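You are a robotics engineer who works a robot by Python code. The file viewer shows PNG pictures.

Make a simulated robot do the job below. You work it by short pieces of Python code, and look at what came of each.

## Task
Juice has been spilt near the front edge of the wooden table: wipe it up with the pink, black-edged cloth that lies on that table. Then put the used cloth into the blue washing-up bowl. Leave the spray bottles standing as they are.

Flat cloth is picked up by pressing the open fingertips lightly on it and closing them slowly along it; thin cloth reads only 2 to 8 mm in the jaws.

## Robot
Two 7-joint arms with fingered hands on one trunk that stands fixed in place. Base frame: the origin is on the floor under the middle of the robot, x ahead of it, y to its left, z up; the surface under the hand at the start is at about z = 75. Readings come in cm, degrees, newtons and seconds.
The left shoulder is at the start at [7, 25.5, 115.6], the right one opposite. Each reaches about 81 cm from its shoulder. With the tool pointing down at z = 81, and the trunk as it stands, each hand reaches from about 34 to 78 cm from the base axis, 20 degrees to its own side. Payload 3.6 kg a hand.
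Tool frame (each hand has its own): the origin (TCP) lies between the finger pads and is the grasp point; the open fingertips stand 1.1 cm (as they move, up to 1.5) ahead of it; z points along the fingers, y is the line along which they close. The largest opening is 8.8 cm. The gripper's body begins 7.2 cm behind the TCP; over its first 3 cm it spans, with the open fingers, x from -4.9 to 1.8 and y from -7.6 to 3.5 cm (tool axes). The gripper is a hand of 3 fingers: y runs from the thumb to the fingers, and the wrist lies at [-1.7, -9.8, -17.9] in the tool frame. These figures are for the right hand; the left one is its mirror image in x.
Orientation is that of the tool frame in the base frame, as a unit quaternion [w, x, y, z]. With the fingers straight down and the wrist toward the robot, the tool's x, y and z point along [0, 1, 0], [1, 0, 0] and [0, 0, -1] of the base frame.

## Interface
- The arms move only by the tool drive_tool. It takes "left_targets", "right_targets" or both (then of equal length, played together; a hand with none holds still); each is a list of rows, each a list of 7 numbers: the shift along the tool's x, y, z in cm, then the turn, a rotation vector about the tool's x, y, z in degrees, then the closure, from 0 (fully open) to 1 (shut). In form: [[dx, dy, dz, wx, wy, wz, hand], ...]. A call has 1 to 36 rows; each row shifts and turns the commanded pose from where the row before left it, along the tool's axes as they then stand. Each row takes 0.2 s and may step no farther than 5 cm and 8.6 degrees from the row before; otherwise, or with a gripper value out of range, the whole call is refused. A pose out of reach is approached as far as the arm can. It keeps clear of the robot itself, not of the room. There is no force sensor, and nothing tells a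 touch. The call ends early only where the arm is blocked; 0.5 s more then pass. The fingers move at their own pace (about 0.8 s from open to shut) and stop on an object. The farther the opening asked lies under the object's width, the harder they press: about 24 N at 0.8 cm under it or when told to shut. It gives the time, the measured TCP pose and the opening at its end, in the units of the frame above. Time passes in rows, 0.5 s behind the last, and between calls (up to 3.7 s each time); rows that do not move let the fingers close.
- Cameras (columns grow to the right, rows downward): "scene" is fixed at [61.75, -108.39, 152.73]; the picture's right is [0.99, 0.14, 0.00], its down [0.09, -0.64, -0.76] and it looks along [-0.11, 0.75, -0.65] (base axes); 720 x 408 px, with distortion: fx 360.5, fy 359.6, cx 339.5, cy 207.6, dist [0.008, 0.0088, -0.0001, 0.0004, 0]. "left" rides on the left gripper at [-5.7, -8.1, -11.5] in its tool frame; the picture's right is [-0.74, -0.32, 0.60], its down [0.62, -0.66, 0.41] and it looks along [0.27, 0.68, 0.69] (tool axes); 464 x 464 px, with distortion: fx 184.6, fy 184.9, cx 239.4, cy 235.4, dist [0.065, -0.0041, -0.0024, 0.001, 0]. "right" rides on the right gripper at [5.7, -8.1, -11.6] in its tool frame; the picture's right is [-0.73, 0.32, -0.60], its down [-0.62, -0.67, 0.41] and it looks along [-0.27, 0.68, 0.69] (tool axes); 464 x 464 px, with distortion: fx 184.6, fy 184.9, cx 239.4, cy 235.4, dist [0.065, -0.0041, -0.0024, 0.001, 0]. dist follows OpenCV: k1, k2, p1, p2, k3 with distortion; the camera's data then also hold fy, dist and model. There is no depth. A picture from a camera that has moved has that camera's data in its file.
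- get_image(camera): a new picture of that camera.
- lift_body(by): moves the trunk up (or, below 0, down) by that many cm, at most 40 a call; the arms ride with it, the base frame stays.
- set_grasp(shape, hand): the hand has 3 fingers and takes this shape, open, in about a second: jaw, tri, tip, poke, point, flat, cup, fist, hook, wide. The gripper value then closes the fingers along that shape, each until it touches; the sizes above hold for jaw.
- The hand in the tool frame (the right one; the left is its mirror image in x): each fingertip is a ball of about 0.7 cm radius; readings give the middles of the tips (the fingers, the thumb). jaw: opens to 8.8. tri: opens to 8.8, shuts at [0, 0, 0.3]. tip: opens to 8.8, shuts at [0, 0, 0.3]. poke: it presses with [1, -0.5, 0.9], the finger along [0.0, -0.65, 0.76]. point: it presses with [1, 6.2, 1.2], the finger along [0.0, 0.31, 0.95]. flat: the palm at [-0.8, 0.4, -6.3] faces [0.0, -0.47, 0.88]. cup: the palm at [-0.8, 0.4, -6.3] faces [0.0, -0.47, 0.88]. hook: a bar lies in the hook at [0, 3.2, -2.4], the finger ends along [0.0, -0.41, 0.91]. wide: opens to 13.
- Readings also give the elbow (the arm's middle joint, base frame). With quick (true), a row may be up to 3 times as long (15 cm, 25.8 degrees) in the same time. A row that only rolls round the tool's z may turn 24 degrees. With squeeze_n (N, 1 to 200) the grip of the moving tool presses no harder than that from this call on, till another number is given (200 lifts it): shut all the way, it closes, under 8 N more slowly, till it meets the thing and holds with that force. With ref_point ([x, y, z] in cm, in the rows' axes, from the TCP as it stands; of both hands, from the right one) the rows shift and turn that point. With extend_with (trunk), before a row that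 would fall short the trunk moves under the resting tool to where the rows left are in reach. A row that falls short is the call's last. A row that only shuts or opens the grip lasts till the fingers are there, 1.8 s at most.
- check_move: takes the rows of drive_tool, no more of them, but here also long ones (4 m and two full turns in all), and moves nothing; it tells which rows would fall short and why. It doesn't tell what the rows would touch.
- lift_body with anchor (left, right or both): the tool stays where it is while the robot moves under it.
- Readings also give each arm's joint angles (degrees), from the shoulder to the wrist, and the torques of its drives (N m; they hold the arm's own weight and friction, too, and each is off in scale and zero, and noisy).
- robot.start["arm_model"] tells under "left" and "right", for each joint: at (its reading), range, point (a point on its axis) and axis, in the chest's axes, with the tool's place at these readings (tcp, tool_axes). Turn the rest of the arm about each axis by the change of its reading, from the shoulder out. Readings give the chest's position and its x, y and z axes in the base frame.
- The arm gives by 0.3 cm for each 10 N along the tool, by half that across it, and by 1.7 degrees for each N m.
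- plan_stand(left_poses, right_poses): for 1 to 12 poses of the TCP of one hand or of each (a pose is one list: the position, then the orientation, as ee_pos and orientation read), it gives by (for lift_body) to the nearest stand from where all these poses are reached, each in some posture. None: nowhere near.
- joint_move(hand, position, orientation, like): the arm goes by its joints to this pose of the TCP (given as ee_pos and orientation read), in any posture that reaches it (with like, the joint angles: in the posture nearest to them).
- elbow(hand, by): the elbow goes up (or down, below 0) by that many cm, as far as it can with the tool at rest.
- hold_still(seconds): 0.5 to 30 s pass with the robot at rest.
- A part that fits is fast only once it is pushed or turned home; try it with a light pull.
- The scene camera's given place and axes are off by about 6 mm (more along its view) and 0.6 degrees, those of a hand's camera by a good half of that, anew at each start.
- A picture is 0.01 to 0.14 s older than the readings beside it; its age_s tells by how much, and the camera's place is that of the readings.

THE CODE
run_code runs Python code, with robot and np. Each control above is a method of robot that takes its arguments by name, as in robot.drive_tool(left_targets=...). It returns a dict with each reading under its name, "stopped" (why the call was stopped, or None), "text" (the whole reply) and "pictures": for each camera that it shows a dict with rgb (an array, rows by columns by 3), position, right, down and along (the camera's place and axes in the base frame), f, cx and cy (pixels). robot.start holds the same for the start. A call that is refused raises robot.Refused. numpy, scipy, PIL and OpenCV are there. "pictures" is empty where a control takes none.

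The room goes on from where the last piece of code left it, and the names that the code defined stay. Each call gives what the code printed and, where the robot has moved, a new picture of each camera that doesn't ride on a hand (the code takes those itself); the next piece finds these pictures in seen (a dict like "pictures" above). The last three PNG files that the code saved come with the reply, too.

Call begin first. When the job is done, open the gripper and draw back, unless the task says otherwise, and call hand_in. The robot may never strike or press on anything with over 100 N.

Request:
begin()

```text
The code runs in /workdir/runs/start0.
t: 0.0
left_ee_pos: [47.65, -0.57, 120.51]
left_orientation: [-0.001, 0.707, 0.707, 0.0]
left_gripper_width: 8.74
left_shape: jaw
left_fingertips: [[-1.02, 5.1, 0.27], [0.96, 5.16, 0.33], [-0.01, -5.12, 0.11]]
left_joint angles: [110.6, 6.2, -61.1, 94.0, 65.5, -115.5, 75.9]
left_joint torques: [11.07, 0.16, 5.82, -0.61, -0.56, 0.12, -0.06]
left_elbow: [37.09, 26.24, 124.16]
right_ee_pos: [36.09, -42.77, 120.06]
right_orientation: [0.0, 0.707, 0.707, 0.0]
right_gripper_width: 8.78
right_shape: jaw
right_fingertips: [[1.02, 5.06, 0.25], [-1.0, 5.02, 0.31], [0.02, -5.12, 0.09]]
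right_joint angles: [17.1, 91.1, 39.7, 120.3, 97.0, -100.0, 31.5]
right_joint torques: [5.96, 9.69, 2.76, -1.9, -0.3, 0.56, 0.0]
right_elbow: [8.8, -56.44, 118.42]
trunk travel left (down, up): [-30.0, 45.7]
chest position: [5.38, -0.29, 115.79]
chest axes: [[0.9912, 0.0002, -0.1327], [0.0, 1.0, 0.0013], [0.1327, -0.0013, 0.9912]]
at 0 s; pictures: scene
```

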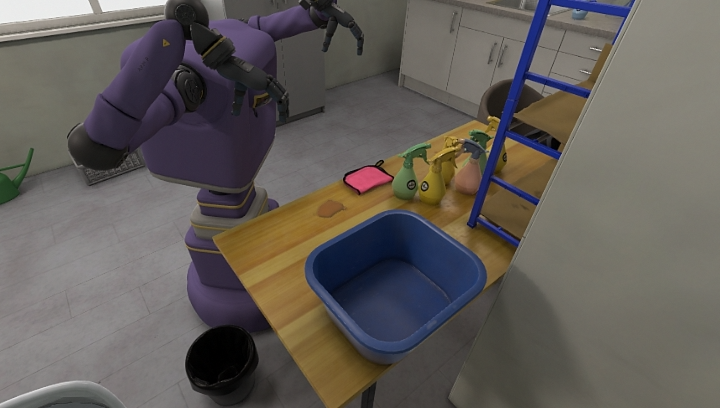

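```python
from PIL import Image
import cv2, json
print(robot.start.keys())
print(json.dumps(robot.start['arm_model'],default=str))
for c in ['scene','left','right']:
    r=robot.get_image(camera=c)
    p=r['pictures'][c]
    print(c,{k:v for k,v in p.items() if k!='rgb'})
    im=Image.fromarray(p['rgb'])
    if c=='scene': im=im.crop((200,80,560,400)).resize((1440,1280),Image.BICUBIC)
    else: im=im.resize((928,928),Image.BICUBIC)
    im.save(c+'.png')
```

```text
dict_keys(['stopped', 'text', 't', 'left_ee_pos', 'left_orientation', 'left_gripper_width', 'left_shape', 'left_fingertips', 'left_joint angles', 'left_joint torques', 'left_elbow', 'right_ee_pos', 'right_orientation', 'right_gripper_width', 'right_shape', 'right_fingertips', 'right_joint angles', 'right_joint torques', 'right_elbow', 'trunk travel left (down, up)', 'chest position', 'chest axes', 'pictures', 'arm_model'])
{"left": {"at": [110.59, 6.22, -61.1, 93.96, 65.45, -115.46, 75.94], "range": [[-66.0, 170.0], [-23.0, 147.0], [-147.0, 147.0], [2.0, 144.0], [-164.0, 164.0], [-115.0, 115.0], [-172.0, 172.0]], "point": [[1.65, 18.81, 0.03], [1.65, 25.62, 0.02], [10.35, 26.63, 3.32], [30.41, 26.47, 12.43], [31.75, 18.55, 17.8], [28.87, 1.41, 26.84], [32.74, 1.4, 22.93]], "axis": [[-0.0002, -1.0, 0.0013], [-0.3545, 0.0013, 0.935], [-0.9296, -0.1087, -0.3523], [0.3593, -0.4816, -0.7994], [0.1468, 0.8751, -0.4612], [-0.6891, -0.244, -0.6824], [-0.7038, 0.0012, 0.7104]], "slides": [false, false, false, false, false, false, false], "tcp": [40.97, -0.29, 10.42], "tool_axes": [[0.0001, 1.0, -0.0016], [0.9909, 0.0001, 0.1346], [0.1346, -0.0016, -0.9909]]}, "right": {"at": [17.07, 91.07, 39.74, 120.34, 97.05, -100.04, 31.52], "range": [[-66.0, 170.0], [-23.0, 147.0], [-147.0, 147.0], [2.0, 144.0], [-164.0, 164.0], [-115.0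, 115.0], [-172.0, 172.0]], "point": [[1.64, -18.5, 0.08], [1.64, -25.31, 0.09], [1.59, -34.66, 0.27], [3.05, -56.46, 3.13], [8.2, -54.2, 10.99], [17.47, -44.09, 24.97], [21.34, -44.1, 21.07]], "axis": [[-0.0002, -1.0, 0.0013], [-0.9551, -0.0002, -0.2964], [-0.0057, -0.9998, 0.0192], [-0.8385, 0.0153, 0.5447], [0.4732, 0.5162, 0.7139], [0.3711, -0.8518, 0.3699], [0.7042, -0.0015, -0.71]], "slides": [false, false, false, false, false, false, false], "tcp": [29.58, -42.45, 8.56], "tool_axes": [[0.0, 1.0, -0.002], [0.9908, 0.0003, 0.1351], [0.1351, -0.002, -0.9908]]}}
scene {'position': array([  61.75, -108.39,  152.73]), 'right': array([0.9895, 0.1445, 0.    ]), 'down': array([ 0.0939, -0.6428, -0.7603]), 'along': array([-0.1099,  0.7523, -0.6496]), 'f': 360.5, 'cx': 339.5, 'cy': 207.6, 'fy': 359.6, 'dist': array([ 0.008 ,  0.0088, -0.0001,  0.0004,  0.    ]), 'model': 'radial', 'age_s': 0.078}
left {'position': array([ 39.67,  -6.37, 131.98]), 'right': array([-0.3192, -0.7338, -0.5997]), 'down': array([-0.665 ,  0.6243, -0.4101]), 'along': array([ 0.6753,  0.2679, -0.6872]), 'f': 184.6, 'cx': 239.4, 'cy': 235.4, 'fy': 184.9, 'dist': array([ 0.065 , -0.0041, -0.0024,  0.001 ,  0.    ]), 'model': 'radial', 'age_s': 0.032}
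right {'position': array([ 27.92, -37.02, 131.57]), 'right': array([ 0.3184, -0.7351,  0.5984]), 'down': array([-0.6658, -0.6228, -0.4109]), 'along': array([ 0.6748, -0.2676, -0.6878]), 'f': 184.6, 'cx': 239.4, 'cy': 235.4, 'fy': 184.9, 'dist': array([ 0.065 , -0.0041, -0.0024,  0.001 ,  0.    ]), 'model': 'radial', 'age_s': 0.03}
at 0 s; pictures: scene.png, left.png, right.png
```

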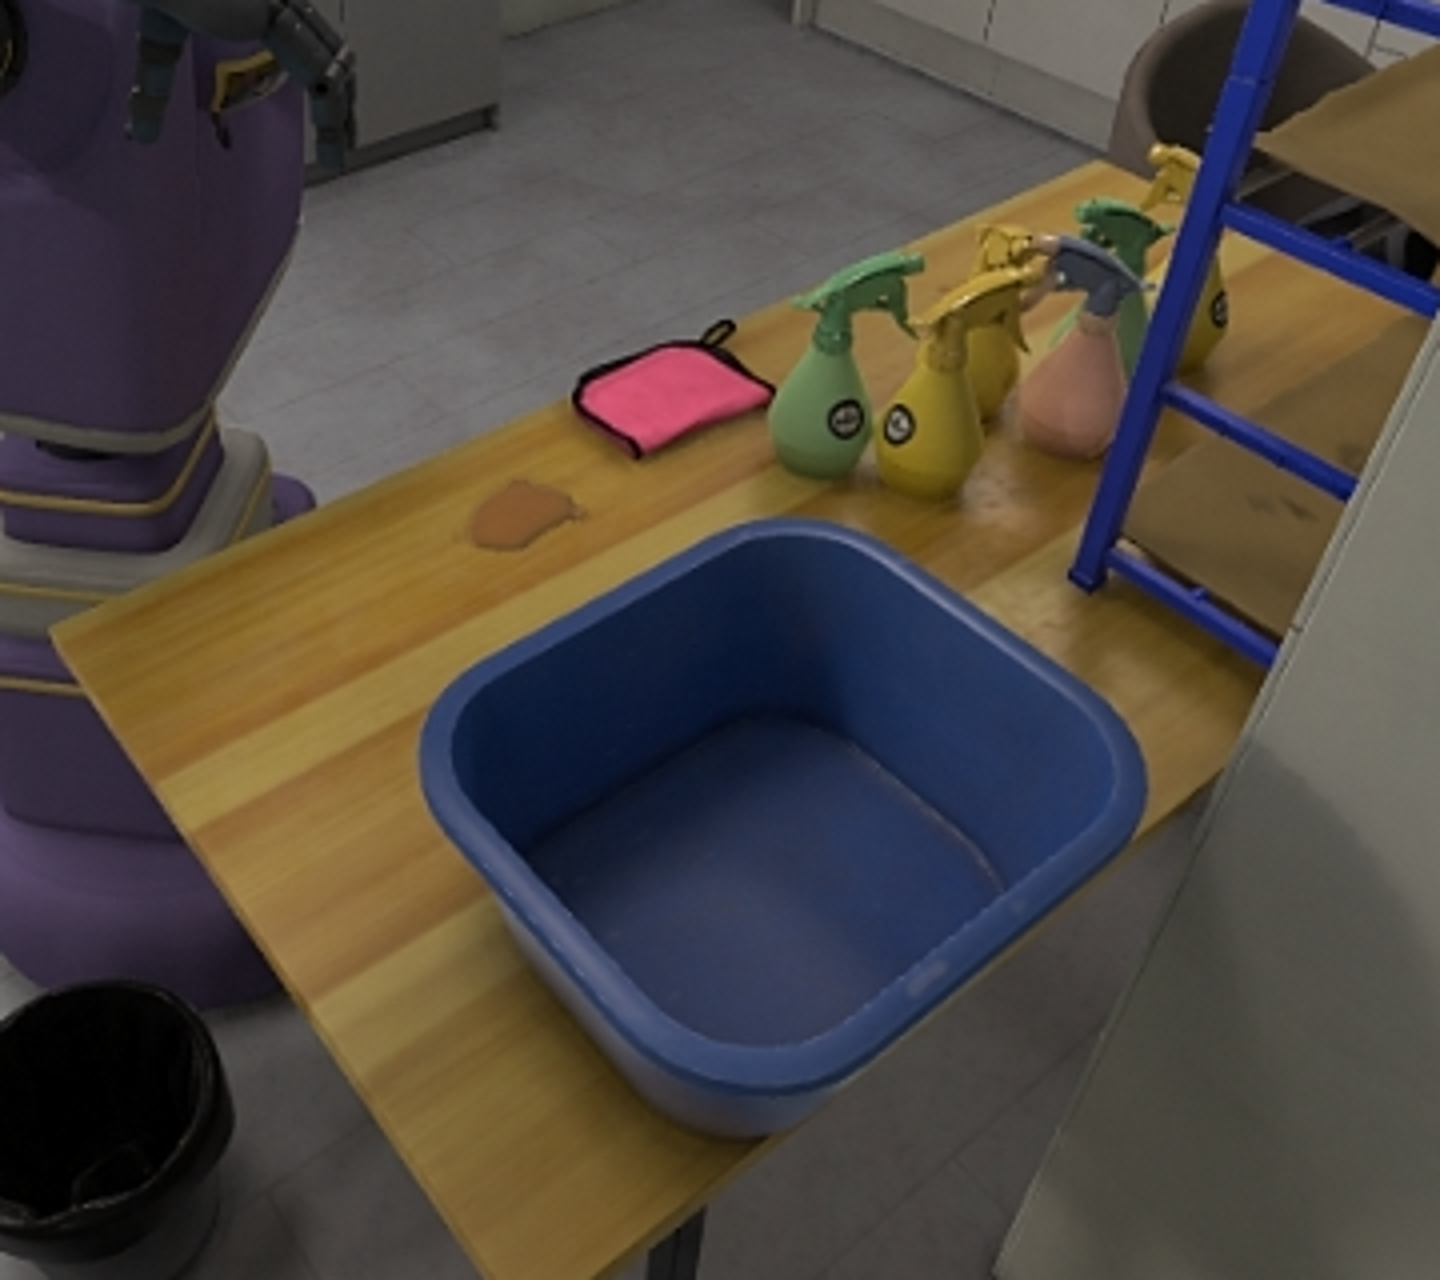

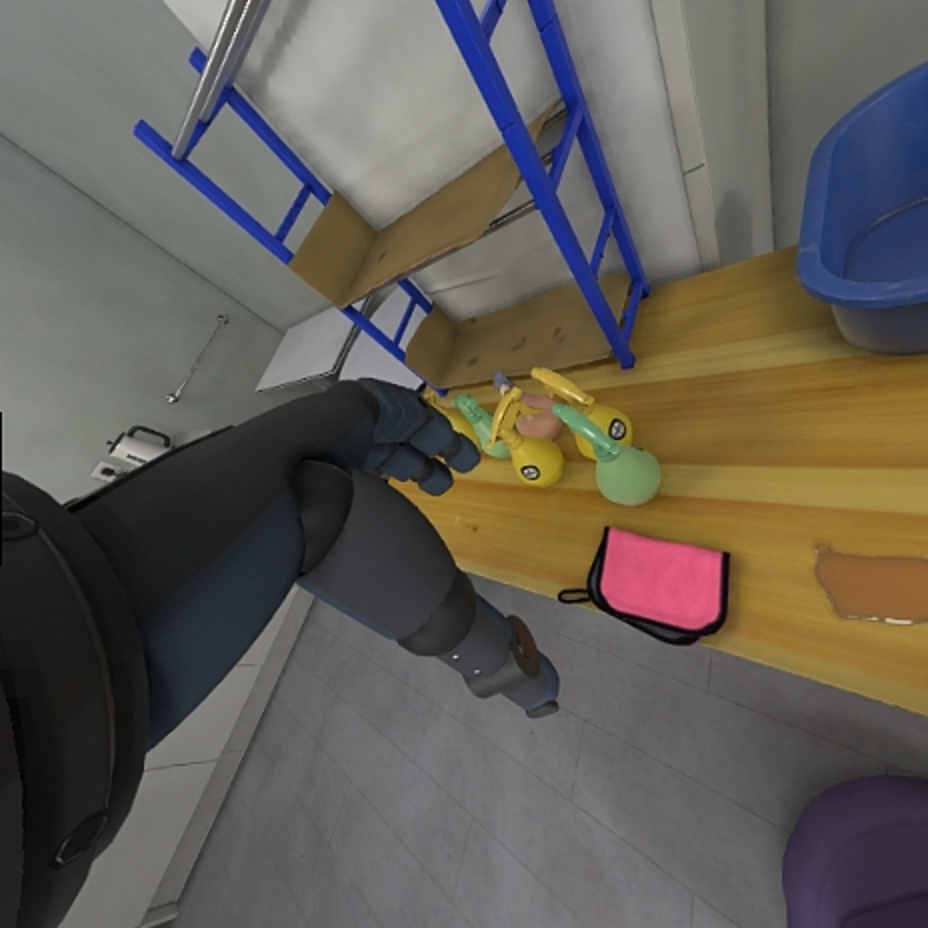

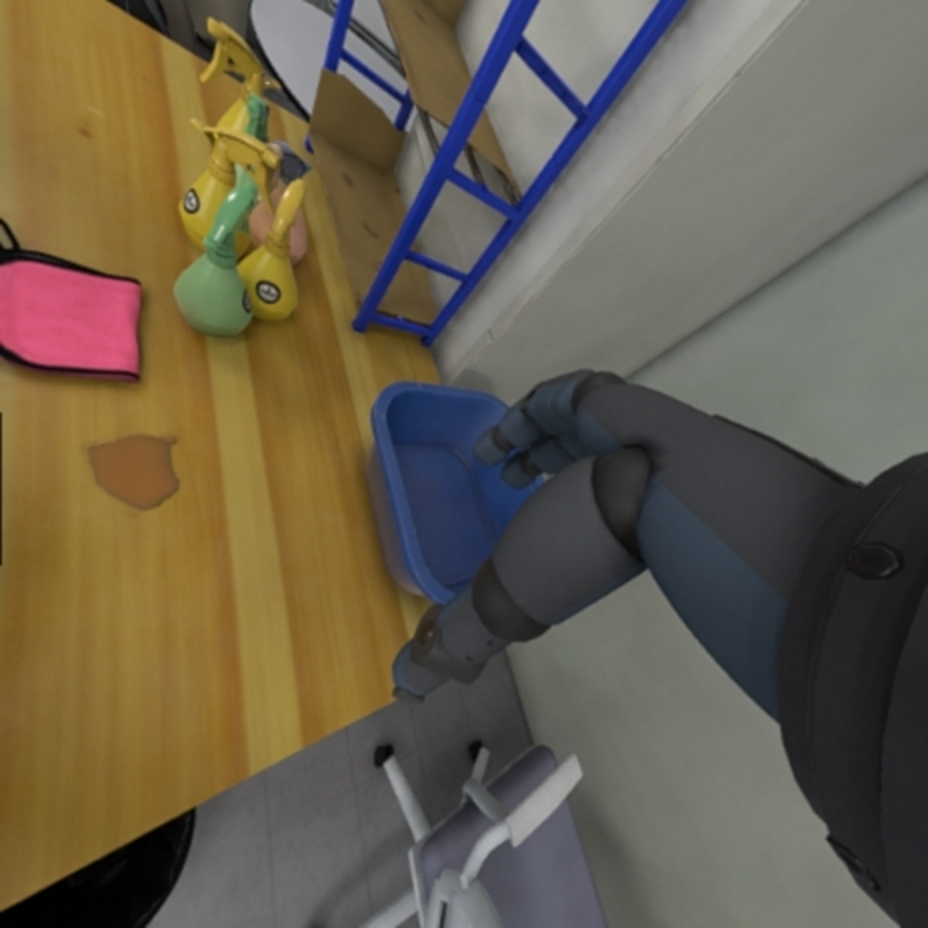

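```python
from scipy.spatial.transform import Rotation as Rot
def pic(c):
    return robot.get_image(camera=c)['pictures'][c]
def ray(p,u,v):
    K=np.array([[p['f'],0,p['cx']],[0,p.get('fy',p['f']),p['cy']],[0,0,1.]])
    xy=cv2.undistortPointsIter(np.array([[[u,v]]],float),K,np.array(p['dist'],float),None,None,(3,100,1e-9))[0,0]
    d=xy[0]*np.array(p['right'])+xy[1]*np.array(p['down'])+np.array(p['along'])
    return np.array(p['position'],float),d/np.linalg.norm(d)
def onz(p,u,v,z):
    o,d=ray(p,u,v); return o+d*(z-o[2])/d[2]
def tri(obs):
    A=np.zeros((3,3));b=np.zeros(3);rs=[]
    for p,u,v in obs:
        o,d=ray(p,u,v);M=np.eye(3)-np.outer(d,d);A+=M;b+=M@o;rs.append((o,M))
    X=np.linalg.solve(A,b)
    return X.round(2),[round(float(np.linalg.norm(M@(X-o))),2) for o,M in rs]
def proj(p,X):
    X=np.atleast_2d(np.array(X,float))-np.array(p['position'])
    C=np.stack([X@np.array(p['right']),X@np.array(p['down']),X@np.array(p['along'])],1)
    K=np.array([[p['f'],0,p['cx']],[0,p.get('fy',p['f']),p['cy']],[0,0,1.]])
    return cv2.projectPoints(C,np.zeros(3),np.zeros(3),K,np.array(p['dist'],float))[0][:,0]
def ortho(p,z,x0,x1,y0,y1,s=20,grid=5):
    # top view: up = +x, left = +y
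    xs=np.arange(x1,x0,-1/s);ys=np.arange(y1,y0,-1/s)
    XX,YY=np.meshgrid(xs,ys,indexing='ij')
    P=np.stack([XX.ravel(),YY.ravel(),np.full(XX.size,z)],1)-np.array(p['position'])
    a=P@np.array(p['along']);x=P@np.array(p['right'])/a;y=P@np.array(p['down'])/a
    k1,k2,p1,p2,k3=p['dist'];r2=x*x+y*y;f=1+k1*r2+k2*r2**2+k3*r2**3
    u=(x*f+2*p1*x*y+p2*(r2+2*x*x))*p['f']+p['cx'];v=(y*f+p1*(r2+2*y*y)+2*p2*x*y)*p['fy']+p['cy']
    bad=(a<=0)|(r2>6);u[bad]=-10;v[bad]=-10
    im=cv2.remap(p['rgb'],u.reshape(XX.shape).astype('f4'),v.reshape(XX.shape).astype('f4'),cv2.INTER_CUBIC)
    im=np.ascontiguousarray(im)
    if grid:
        ov=im.copy()
        for gx in np.arange(np.ceil(x0/grid)*grid,x1,grid):
            r=int(round((x1-gx)*s));cv2.line(ov,(0,r),(im.shape[1],r),(255,255,255),1)
        for gy in np.arange(np.ceil(y0/grid)*grid,y1,grid):
            c=int(round((y1-gy)*s));cv2.line(ov,(c,0),(c,im.shape[0]),(255,255,255),1)
        im=cv2.addWeighted(im,.65,ov,.35,0)
        for gx in np.arange(np.ceil(x0/grid)*grid,x1,grid):
            cv2.putText(im,'%g'%gx,(2,int((x1-gx)*s)-2),0,.45,(255,255,255),1)
        for gy in np.arange(np.ceil(y0/grid)*grid,y1,grid):
            cv2.putText(im,'%g'%gy,(int((y1-gy)*s)+2,14),0,.45,(255,255,255),1)
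    return im
S0,L0,R0=pic('scene'),pic('left'),pic('right')
def sc(u,v): return (S0,200+(u+.5)/4-.5,80+(v+.5)/4-.5)
def lf(u,v): return (L0,(u+.5)/2-.5,(v+.5)/2-.5)
def rt(u,v): return (R0,(u+.5)/2-.5,(v+.5)/2-.5)
print('cloth c1',tri([sc(640,457),lf(729,553),rt(139,379)]))
print('cloth c2',tri([sc(775,392),lf(607,528),rt(141,281)]))
print('spill nub',tri([sc(580,515),lf(821,549),rt(175,439)]))
print('rack foot',tri([sc(1088,585),lf(628,366),rt(359,329)]))
print('green nozzle',tri([sc(920,262),lf(556,407),rt(240,170)]))
for n,p in (('scene',S0),('left',L0),('right',R0)):
    Image.fromarray(ortho(p,75,25,100,-70,30,s=11)).save('o_'+n+'.png')
```

```text
cloth c1 (array([ 55.08, -10.54,  75.61]), [0.62, 0.39, 0.51])
cloth c2 (array([66.38, -0.46, 76.76]), [0.82, 0.54, 0.72])
spill nub (array([ 51.1 , -18.1 ,  74.81]), [0.81, 0.63, 0.89])
rack foot (array([ 91.35, -20.79,  75.06]), [0.58, 0.57, 0.75])
green nozzle (array([75.74, -5.76, 94.91]), [1.09, 0.23, 1.08])
at 0 s; pictures: o_scene.png, o_left.png, o_right.png
```

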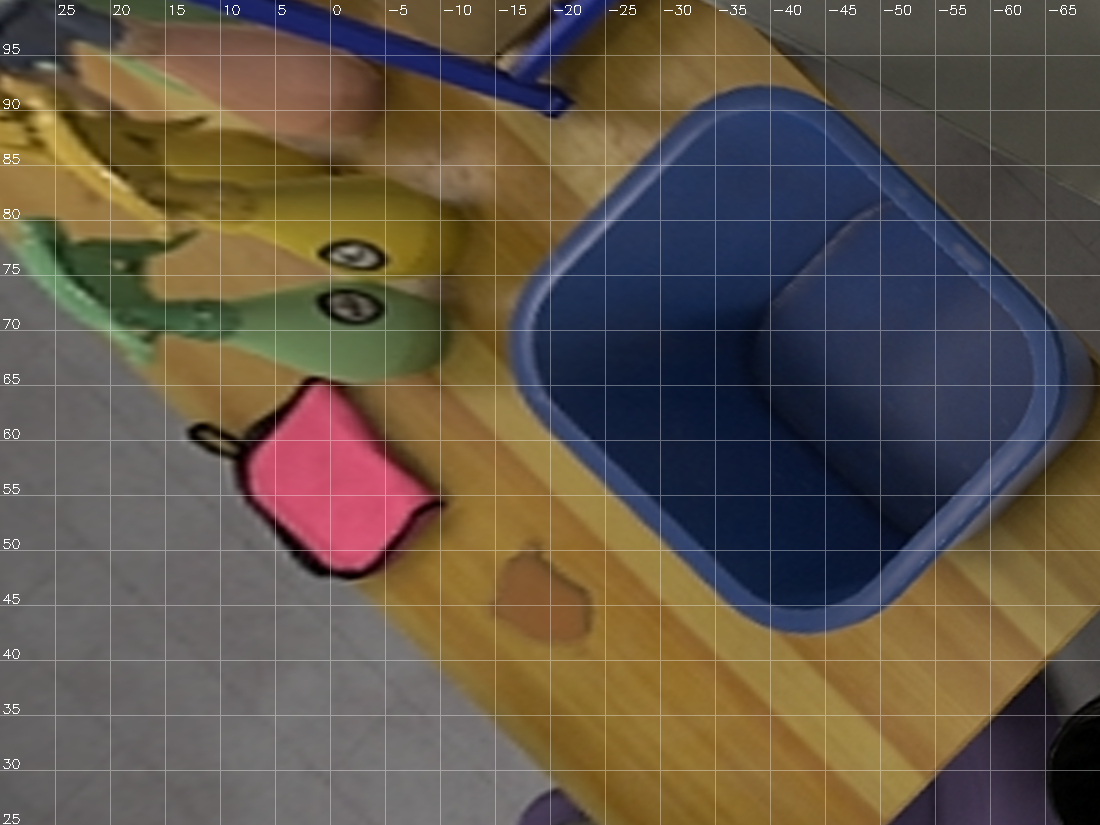

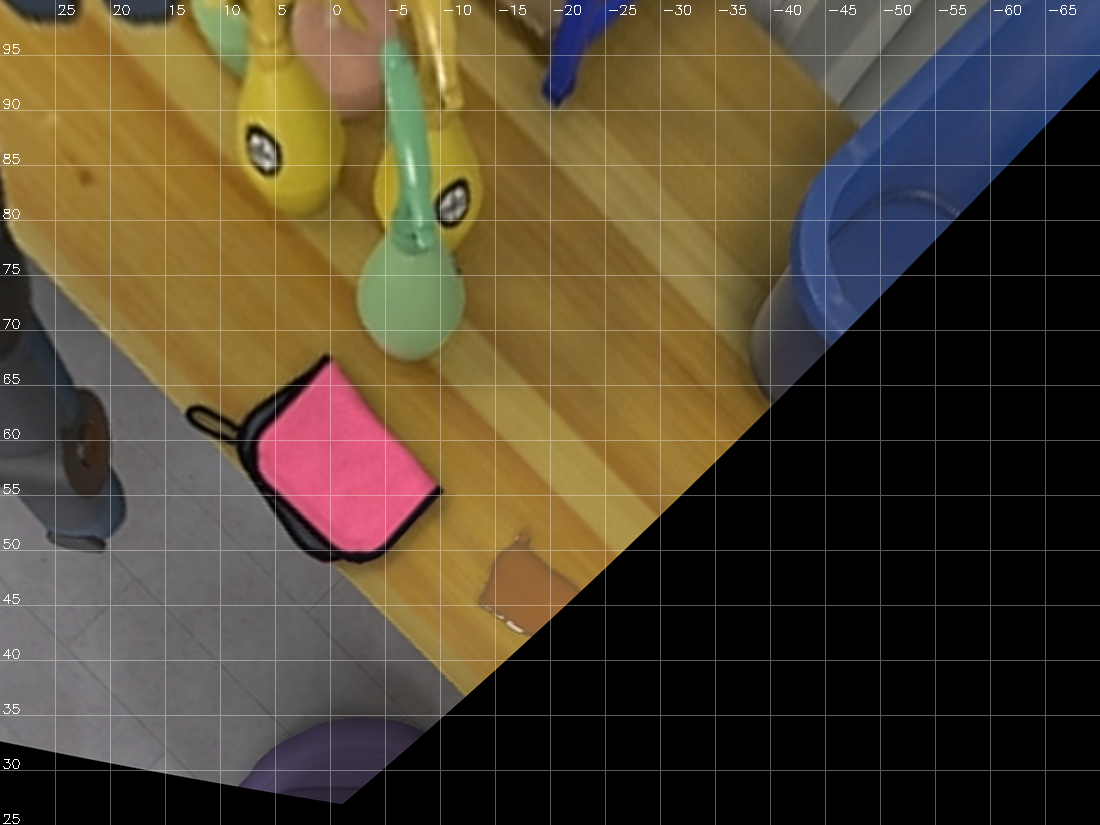

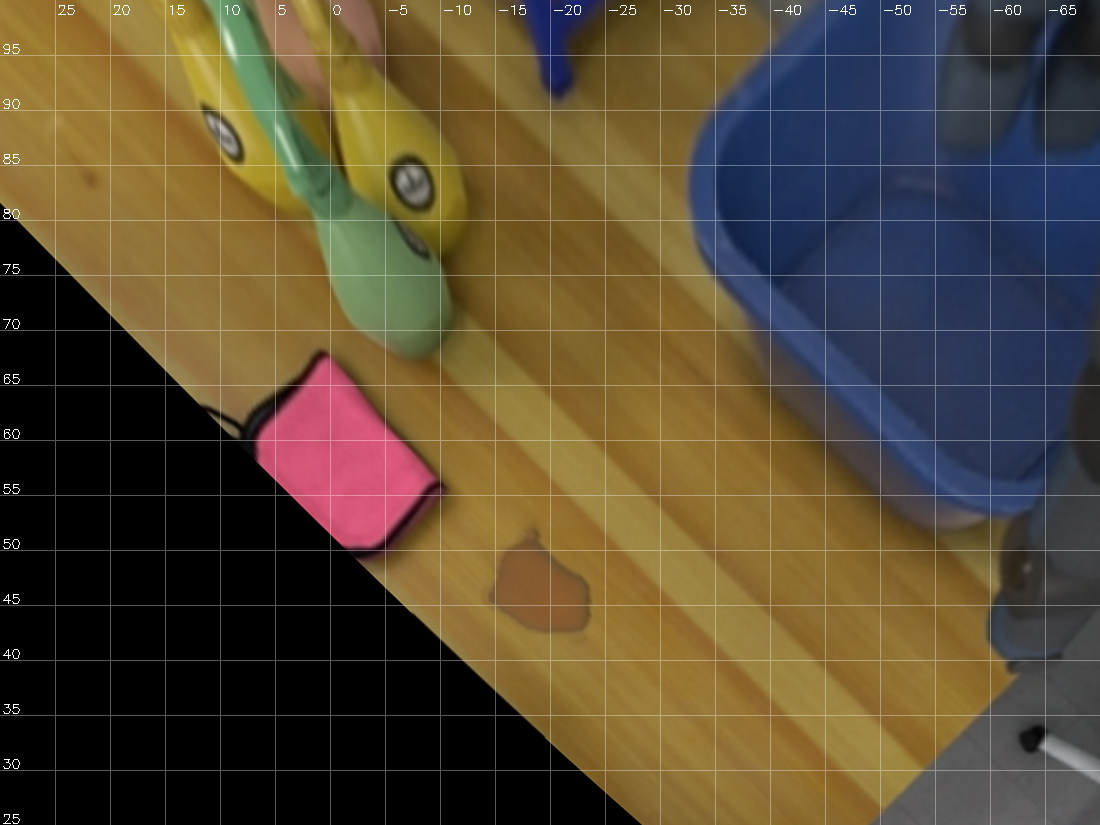

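```python
last=dict(robot.start)
def q2R(q): return Rot.from_quat([q[1],q[2],q[3],q[0]])
def R2q(R):
    q=R.as_quat(); return [q[3],q[0],q[1],q[2]]
def meas(h): return np.array(last[h+'_ee_pos'],float),q2R(last[h+'_orientation'])
cmd={h:meas(h) for h in('left','right')}
grip={'left':0.,'right':0.}
def down(yaw,pitch=0,roll=0):
    # fingers down, tool y at azimuth yaw; pitch about tool x, roll about tool y
    R0_=Rot.from_matrix(np.array([[0,1,0],[1,0,0],[0,0,-1.]]).T)
    return Rot.from_euler('z',yaw,degrees=True)*R0_*Rot.from_euler('x',pitch,degrees=True)*Rot.from_euler('y',roll,degrees=True)
def mkrows(h,wps,step=3.,astep=6.,start=None):
    p,R=start if start else cmd[h]; g=grip[h]; rows=[]; poses=[]
    for wp in wps:
        P=np.array(wp[0],float) if wp[0] is not None else p
        Q=wp[1] if len(wp)>1 and wp[1] is not None else R
        G=wp[2] if len(wp)>2 and wp[2] is not None else g
        rv=(R.inv()*Q).as_rotvec()
        n=max(1,int(np.ceil(max(np.linalg.norm(P-p)/step,np.degrees(np.linalg.norm(rv))/astep)-1e-9)))
        if len(wp)>3: n=max(n,wp[3])
        d=(P-p)/n; g0=g
        for i in range(n):
            g=g0+(G-g0)*(i+1)/n
            rows.append([*map(float,R.inv().apply(d)),*map(float,np.degrees(rv)/n),float(min(1,max(0,g)))])
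            p=p+d;R=R*Rot.from_rotvec(rv/n);poses.append((p,R,g))
    return rows,poses
def rep(h):
    p,R=meas(h);cp,cR=cmd[h]
    print(h,'t',last['t'],'pos',p,'err',(p-cp).round(2),'aerr',np.degrees((R*cR.inv()).as_rotvec()).round(1),'w',last[h+'_gripper_width'],'stop',last['stopped'])
def go(h,wps,step=3.,astep=6.,quiet=False,**kw):
    global last
    rows,poses=mkrows(h,wps,step,astep)
    for i in range(0,len(rows),36):
        r=robot.drive_tool(**{h+'_targets':rows[i:i+36]},**kw); last=r
        p,R,g=poses[min(i+36,len(rows))-1]; cmd[h]=(p,R); grip[h]=g
        if r['stopped']:
            print('STOPPED',r['text']); cmd[h]=meas(h); return False
    if not quiet: rep(h)
    return True
def chk(h,wps,start=None):
    rows,_=mkrows(h,wps,1000,170)
    print(robot.check_move(**{h+'_targets':rows})['text'])
def save(p,name,crop=None,s=2):
    im=Image.fromarray(p['rgb'])
    if crop: im=im.crop(crop)
    im.resize((int(im.width*s),int(im.height*s)),Image.BICUBIC).save(name)
chk('left',[([44,6,100],down(-10))])
chk('right',[([45,-20,105],down(45)),([57.5,-1,95],down(45)),([57.5,-1,76],down(45)),([46.5,-18.5,76],down(45)),([46.5,-18.5,110],down(45)),([66,-54,110],down(0)),([66,-54,90],down(0))])
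go('left',[([44,6,100],down(-10))])
print(last['text'])
L1=pic('left');save(L1,'left.png')
Image.fromarray(ortho(L1,75,35,80,-30,20,s=20)).save('o_left.png')
```

```text
every row is in reach
left fingertips at the last pose, as now bent (base frame): [[48.8, 4.2, 99.8], [49.1, 6.2, 99.8], [38.9, 6.9, 100.0]]
right hand would fall short: row 2, 3, 4, 7 (row 2: joint 1, 2 at its end (1 is at the shoulder); short by 8.5 cm and 0.0 degrees; another posture of the arm reaches the last pose; with extend_with the robot looks for a place from which the rows are in reach)
right fingertips at the last pose, as now bent (base frame): [[71.1, -52.9, 89.9], [71.1, -54.9, 89.9], [60.9, -53.9, 90.1]]
left t 2.7 pos [ 43.77   6.24 100.16] err [-0.23  0.24  0.16] aerr [0.  0.  0.2] w 8.74 stop None
t: 2.7
left_ee_pos: [43.77, 6.24, 100.16]
left_orientation: [0.0, 0.765, 0.644, 0.0]
left_gripper_width: 8.74
left_shape: jaw
left_fingertips: [[-1.02, 5.1, 0.27], [0.96, 5.16, 0.33], [-0.01, -5.12, 0.11]]
left_joint angles: [98.6, 29.7, -85.7, 128.3, 56.5, -91.9, 87.1]
left_joint torques: [10.4, -1.19, 6.57, 0.0, -0.56, -0.04, -0.03]
left_elbow: [35.53, 38.29, 116.47]
right_ee_pos: [36.11, -42.77, 120.03]
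right_orientation: [-0.001, 0.707, 0.707, 0.0]
right_gripper_width: 8.78
right_shape: jaw
right_fingertips: [[1.02, 5.06, 0.25], [-1.0, 5.02, 0.31], [0.02, -5.12, 0.09]]
right_joint angles: [17.1, 91.0, 39.7, 120.2, 97.0, -100.0, 31.4]
right_joint torques: [5.86, 9.72, 2.61, -1.55, -0.33, 0.51, 0.05]
right_elbow: [8.8, -56.44, 118.42]
left joints allow a turn about the tool's z of: [240.0, -130.0]
trunk travel left (down, up): [-30.0, 45.7]
chest position: [5.37, -0.24, 115.77]
chest axes: [[0.9912, 0.0001, -0.1326], [0.0, 1.0, 0.0009], [0.1326, -0.0009, 0.9912]]
at 3 s; pictures: scene, left.png, o_left.png
```

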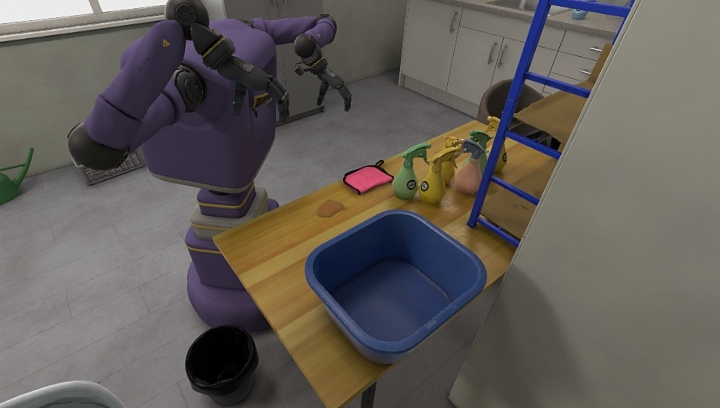

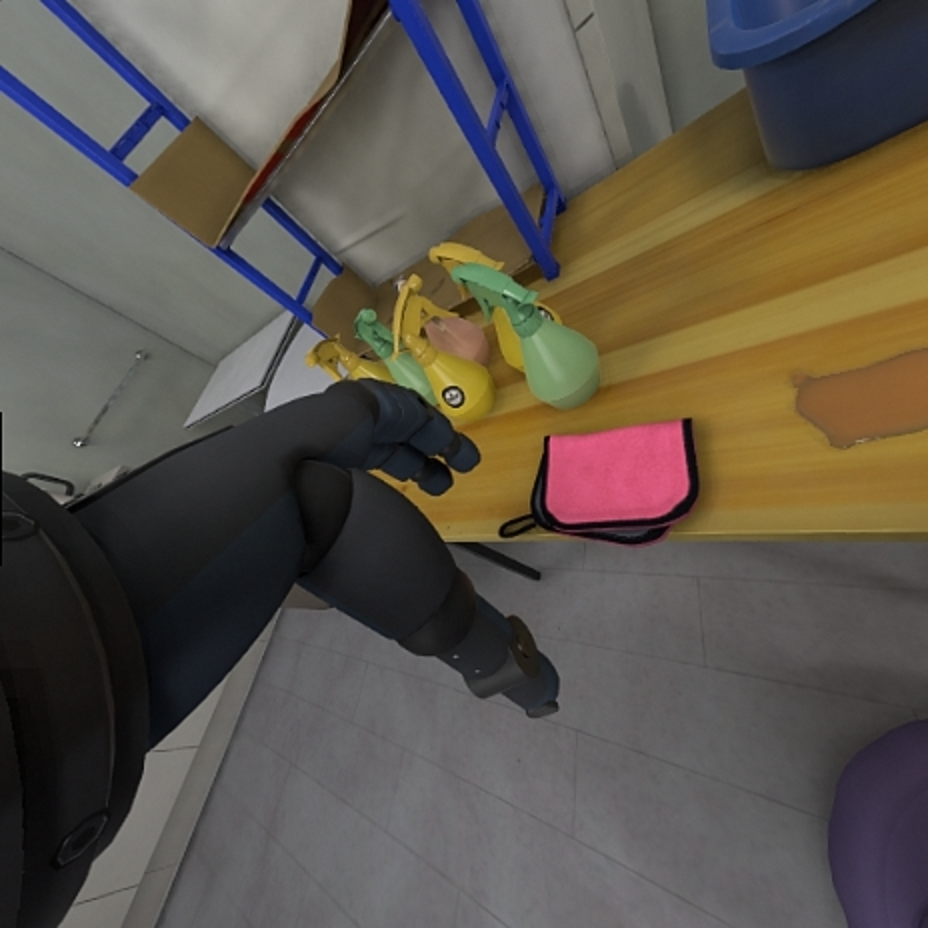

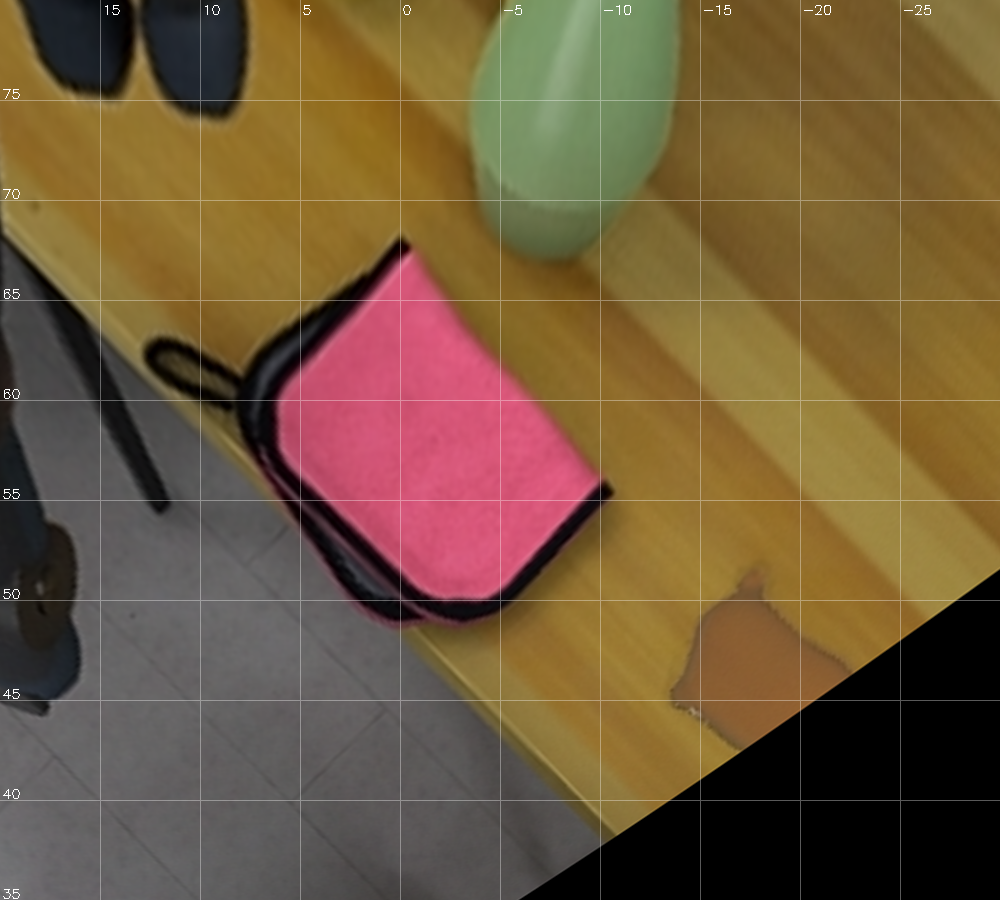

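```python
chk('left',[([45,14,100],down(-20)),([45,14,80],down(-20))])
go('left',[([45,14,100],down(-20)),([45,14,80],down(-20))])
print(last['left_joint angles'],last['left_elbow'])
L2=pic('left');save(L2,'left.png')
save(L2,'left_c.png',(230,110,464,300),5)
Image.fromarray(ortho(L2,75,35,80,-30,20,s=20)).save('o_left.png')
```

```text
every row is in reach
left fingertips at the last pose, as now bent (base frame): [[49.4, 11.3, 79.8], [50.1, 13.2, 79.8], [40.2, 15.8, 80.0]]
left t 5.2 pos [45.05 13.99 80.02] err [ 0.05 -0.01  0.02] aerr [-0.1 -0.1  0. ] w 8.74 stop None
[73.1, 46.2, -98.0, 121.3, 25.5, -61.9, 72.4] [28.36, 45.94, 105.48]
at 5 s; pictures: scene, left.png, left_c.png, o_left.png
```

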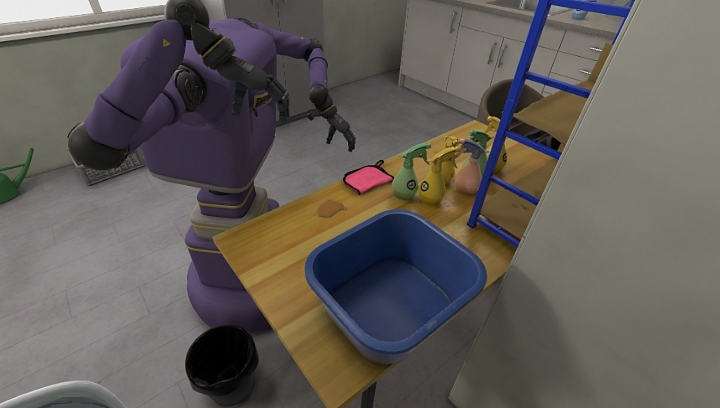

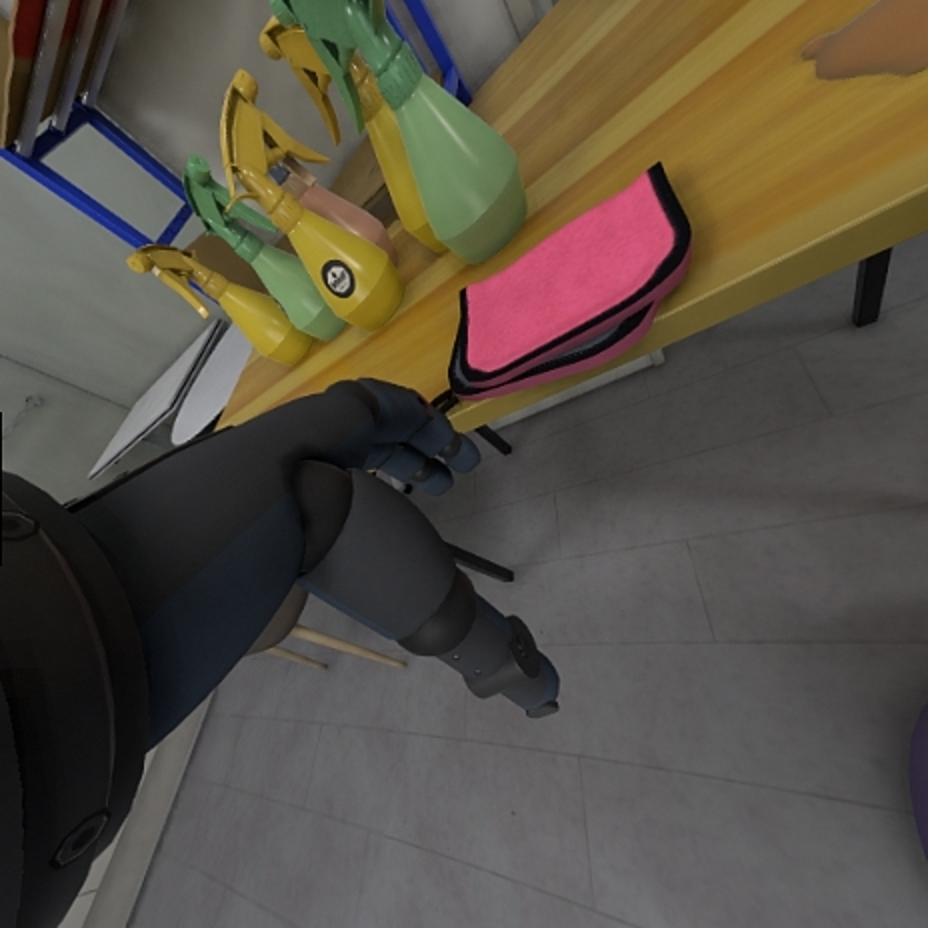

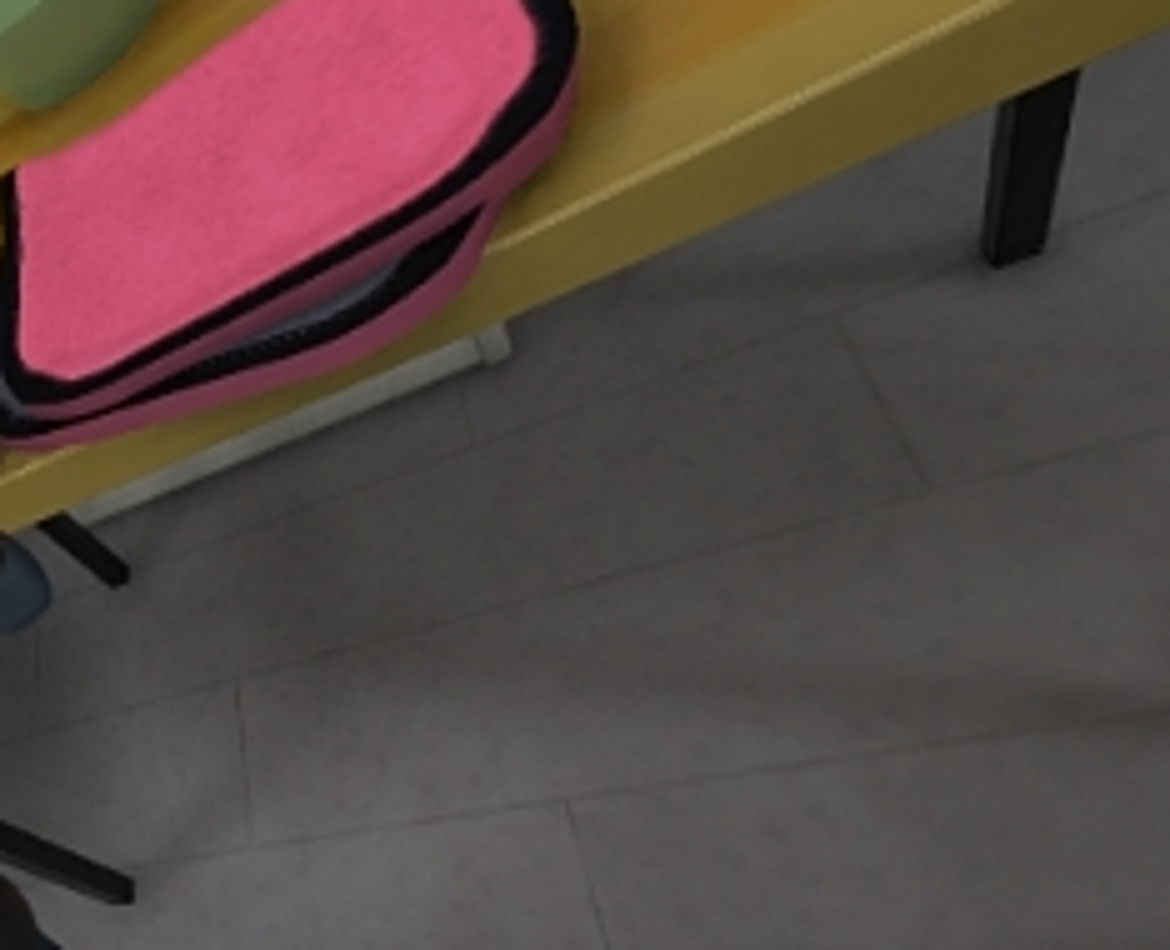

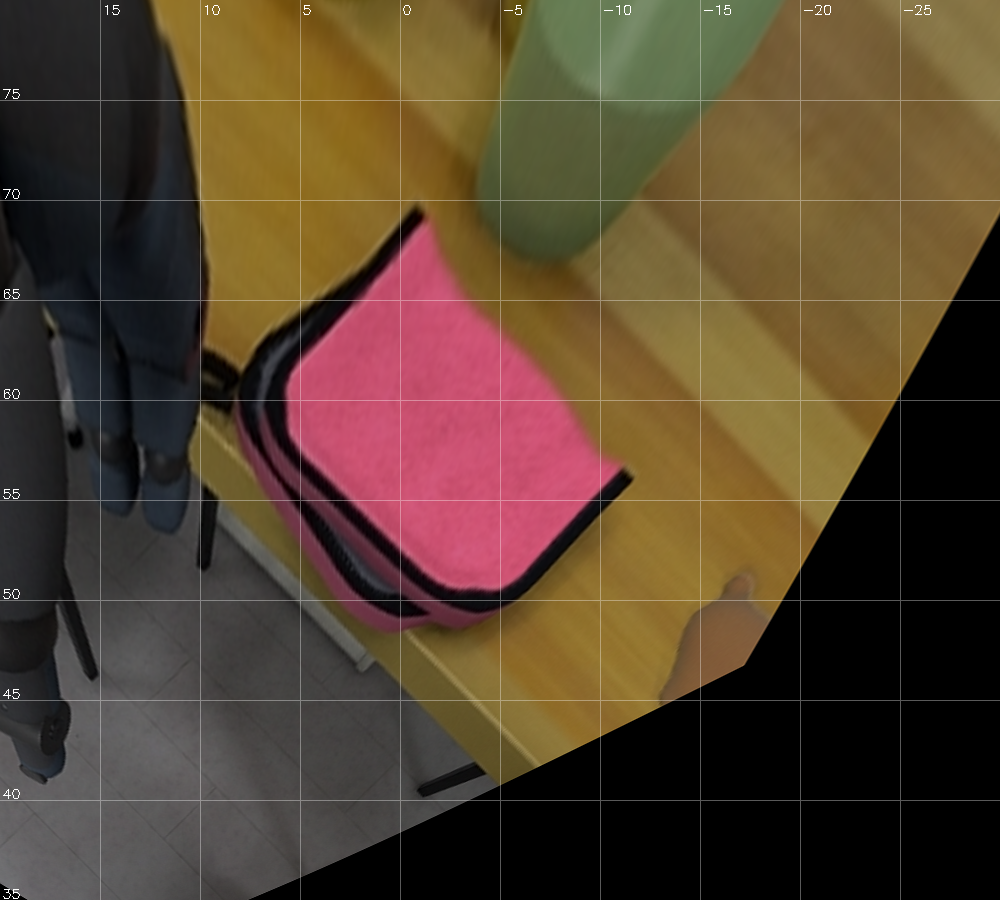

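```python
def o2(p,u,v,s=2): return (p,(u+.5)/s-.5,(v+.5)/s-.5)
print('c2',tri([lf(607,528),o2(L1,546,436),o2(L2,461,290)]))
print('c1',tri([lf(729,553),o2(L1,690,419),o2(L2,659,162)]))
print('nub',tri([lf(821,549),o2(L1,797,378),o2(L2,805,51)]))
print('near corner A',tri([o2(L1,553,518),o2(L2,474,372)]))
print('near corner B',tri([o2(L1,683,503),o2(L2,672,245)]))
for z in (86,88,90,92):
    a=ortho(S0,z,35,100,-85,-20,s=7);b=ortho(R0,z,35,100,-85,-20,s=7);c=ortho(L0,z,35,100,-85,-20,s=7)
    row=np.hstack([a,b,c]); 
    rows=row if z==86 else np.vstack([rows,row])
Image.fromarray(rows).save('bowl.png')
for yaw in (0,20,45):
    print(yaw); chk('right',[([42,-30,100],down(yaw)),([46.5,-18.5,90],down(yaw)),([57.5,-1,90],down(yaw)),([57.5,-1,76],down(yaw)),([46.5,-18.5,76],down(yaw)),([46.5,-18.5,105],down(yaw)),([66,-54,105],down(0)),([66,-54,90],down(0))])
```

```text
c2 (array([6.677e+01, 4.000e-02, 7.632e+01]), [0.09, 0.17, 0.09])
c1 (array([ 54.97, -10.23,  75.87]), [0.2, 0.1, 0.12])
nub (array([ 51.26, -17.57,  74.7 ]), [0.13, 0.2, 0.18])
near corner A (array([57.75,  6.33, 76.29]), [0.15, 0.15])
near corner B (array([49.01, -3.26, 76.77]), [0.02, 0.02])
0
every row is in reach
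right fingertips at the last pose, as now bent (base frame): [[71.1, -52.9, 89.9], [71.1, -54.9, 89.9], [60.9, -53.9, 90.1]]
20
every row is in reach
right fingertips at the last pose, as now bent (base frame): [[71.0, -52.9, 89.9], [71.0, -54.9, 89.9], [60.8, -53.9, 90.1]]
45
every row is in reach
right fingertips at the last pose, as now bent (base frame): [[71.1, -52.9, 89.9], [71.1, -54.9, 89.9], [60.9, -53.9, 90.1]]
at 5 s; pictures: scene, bowl.png
```

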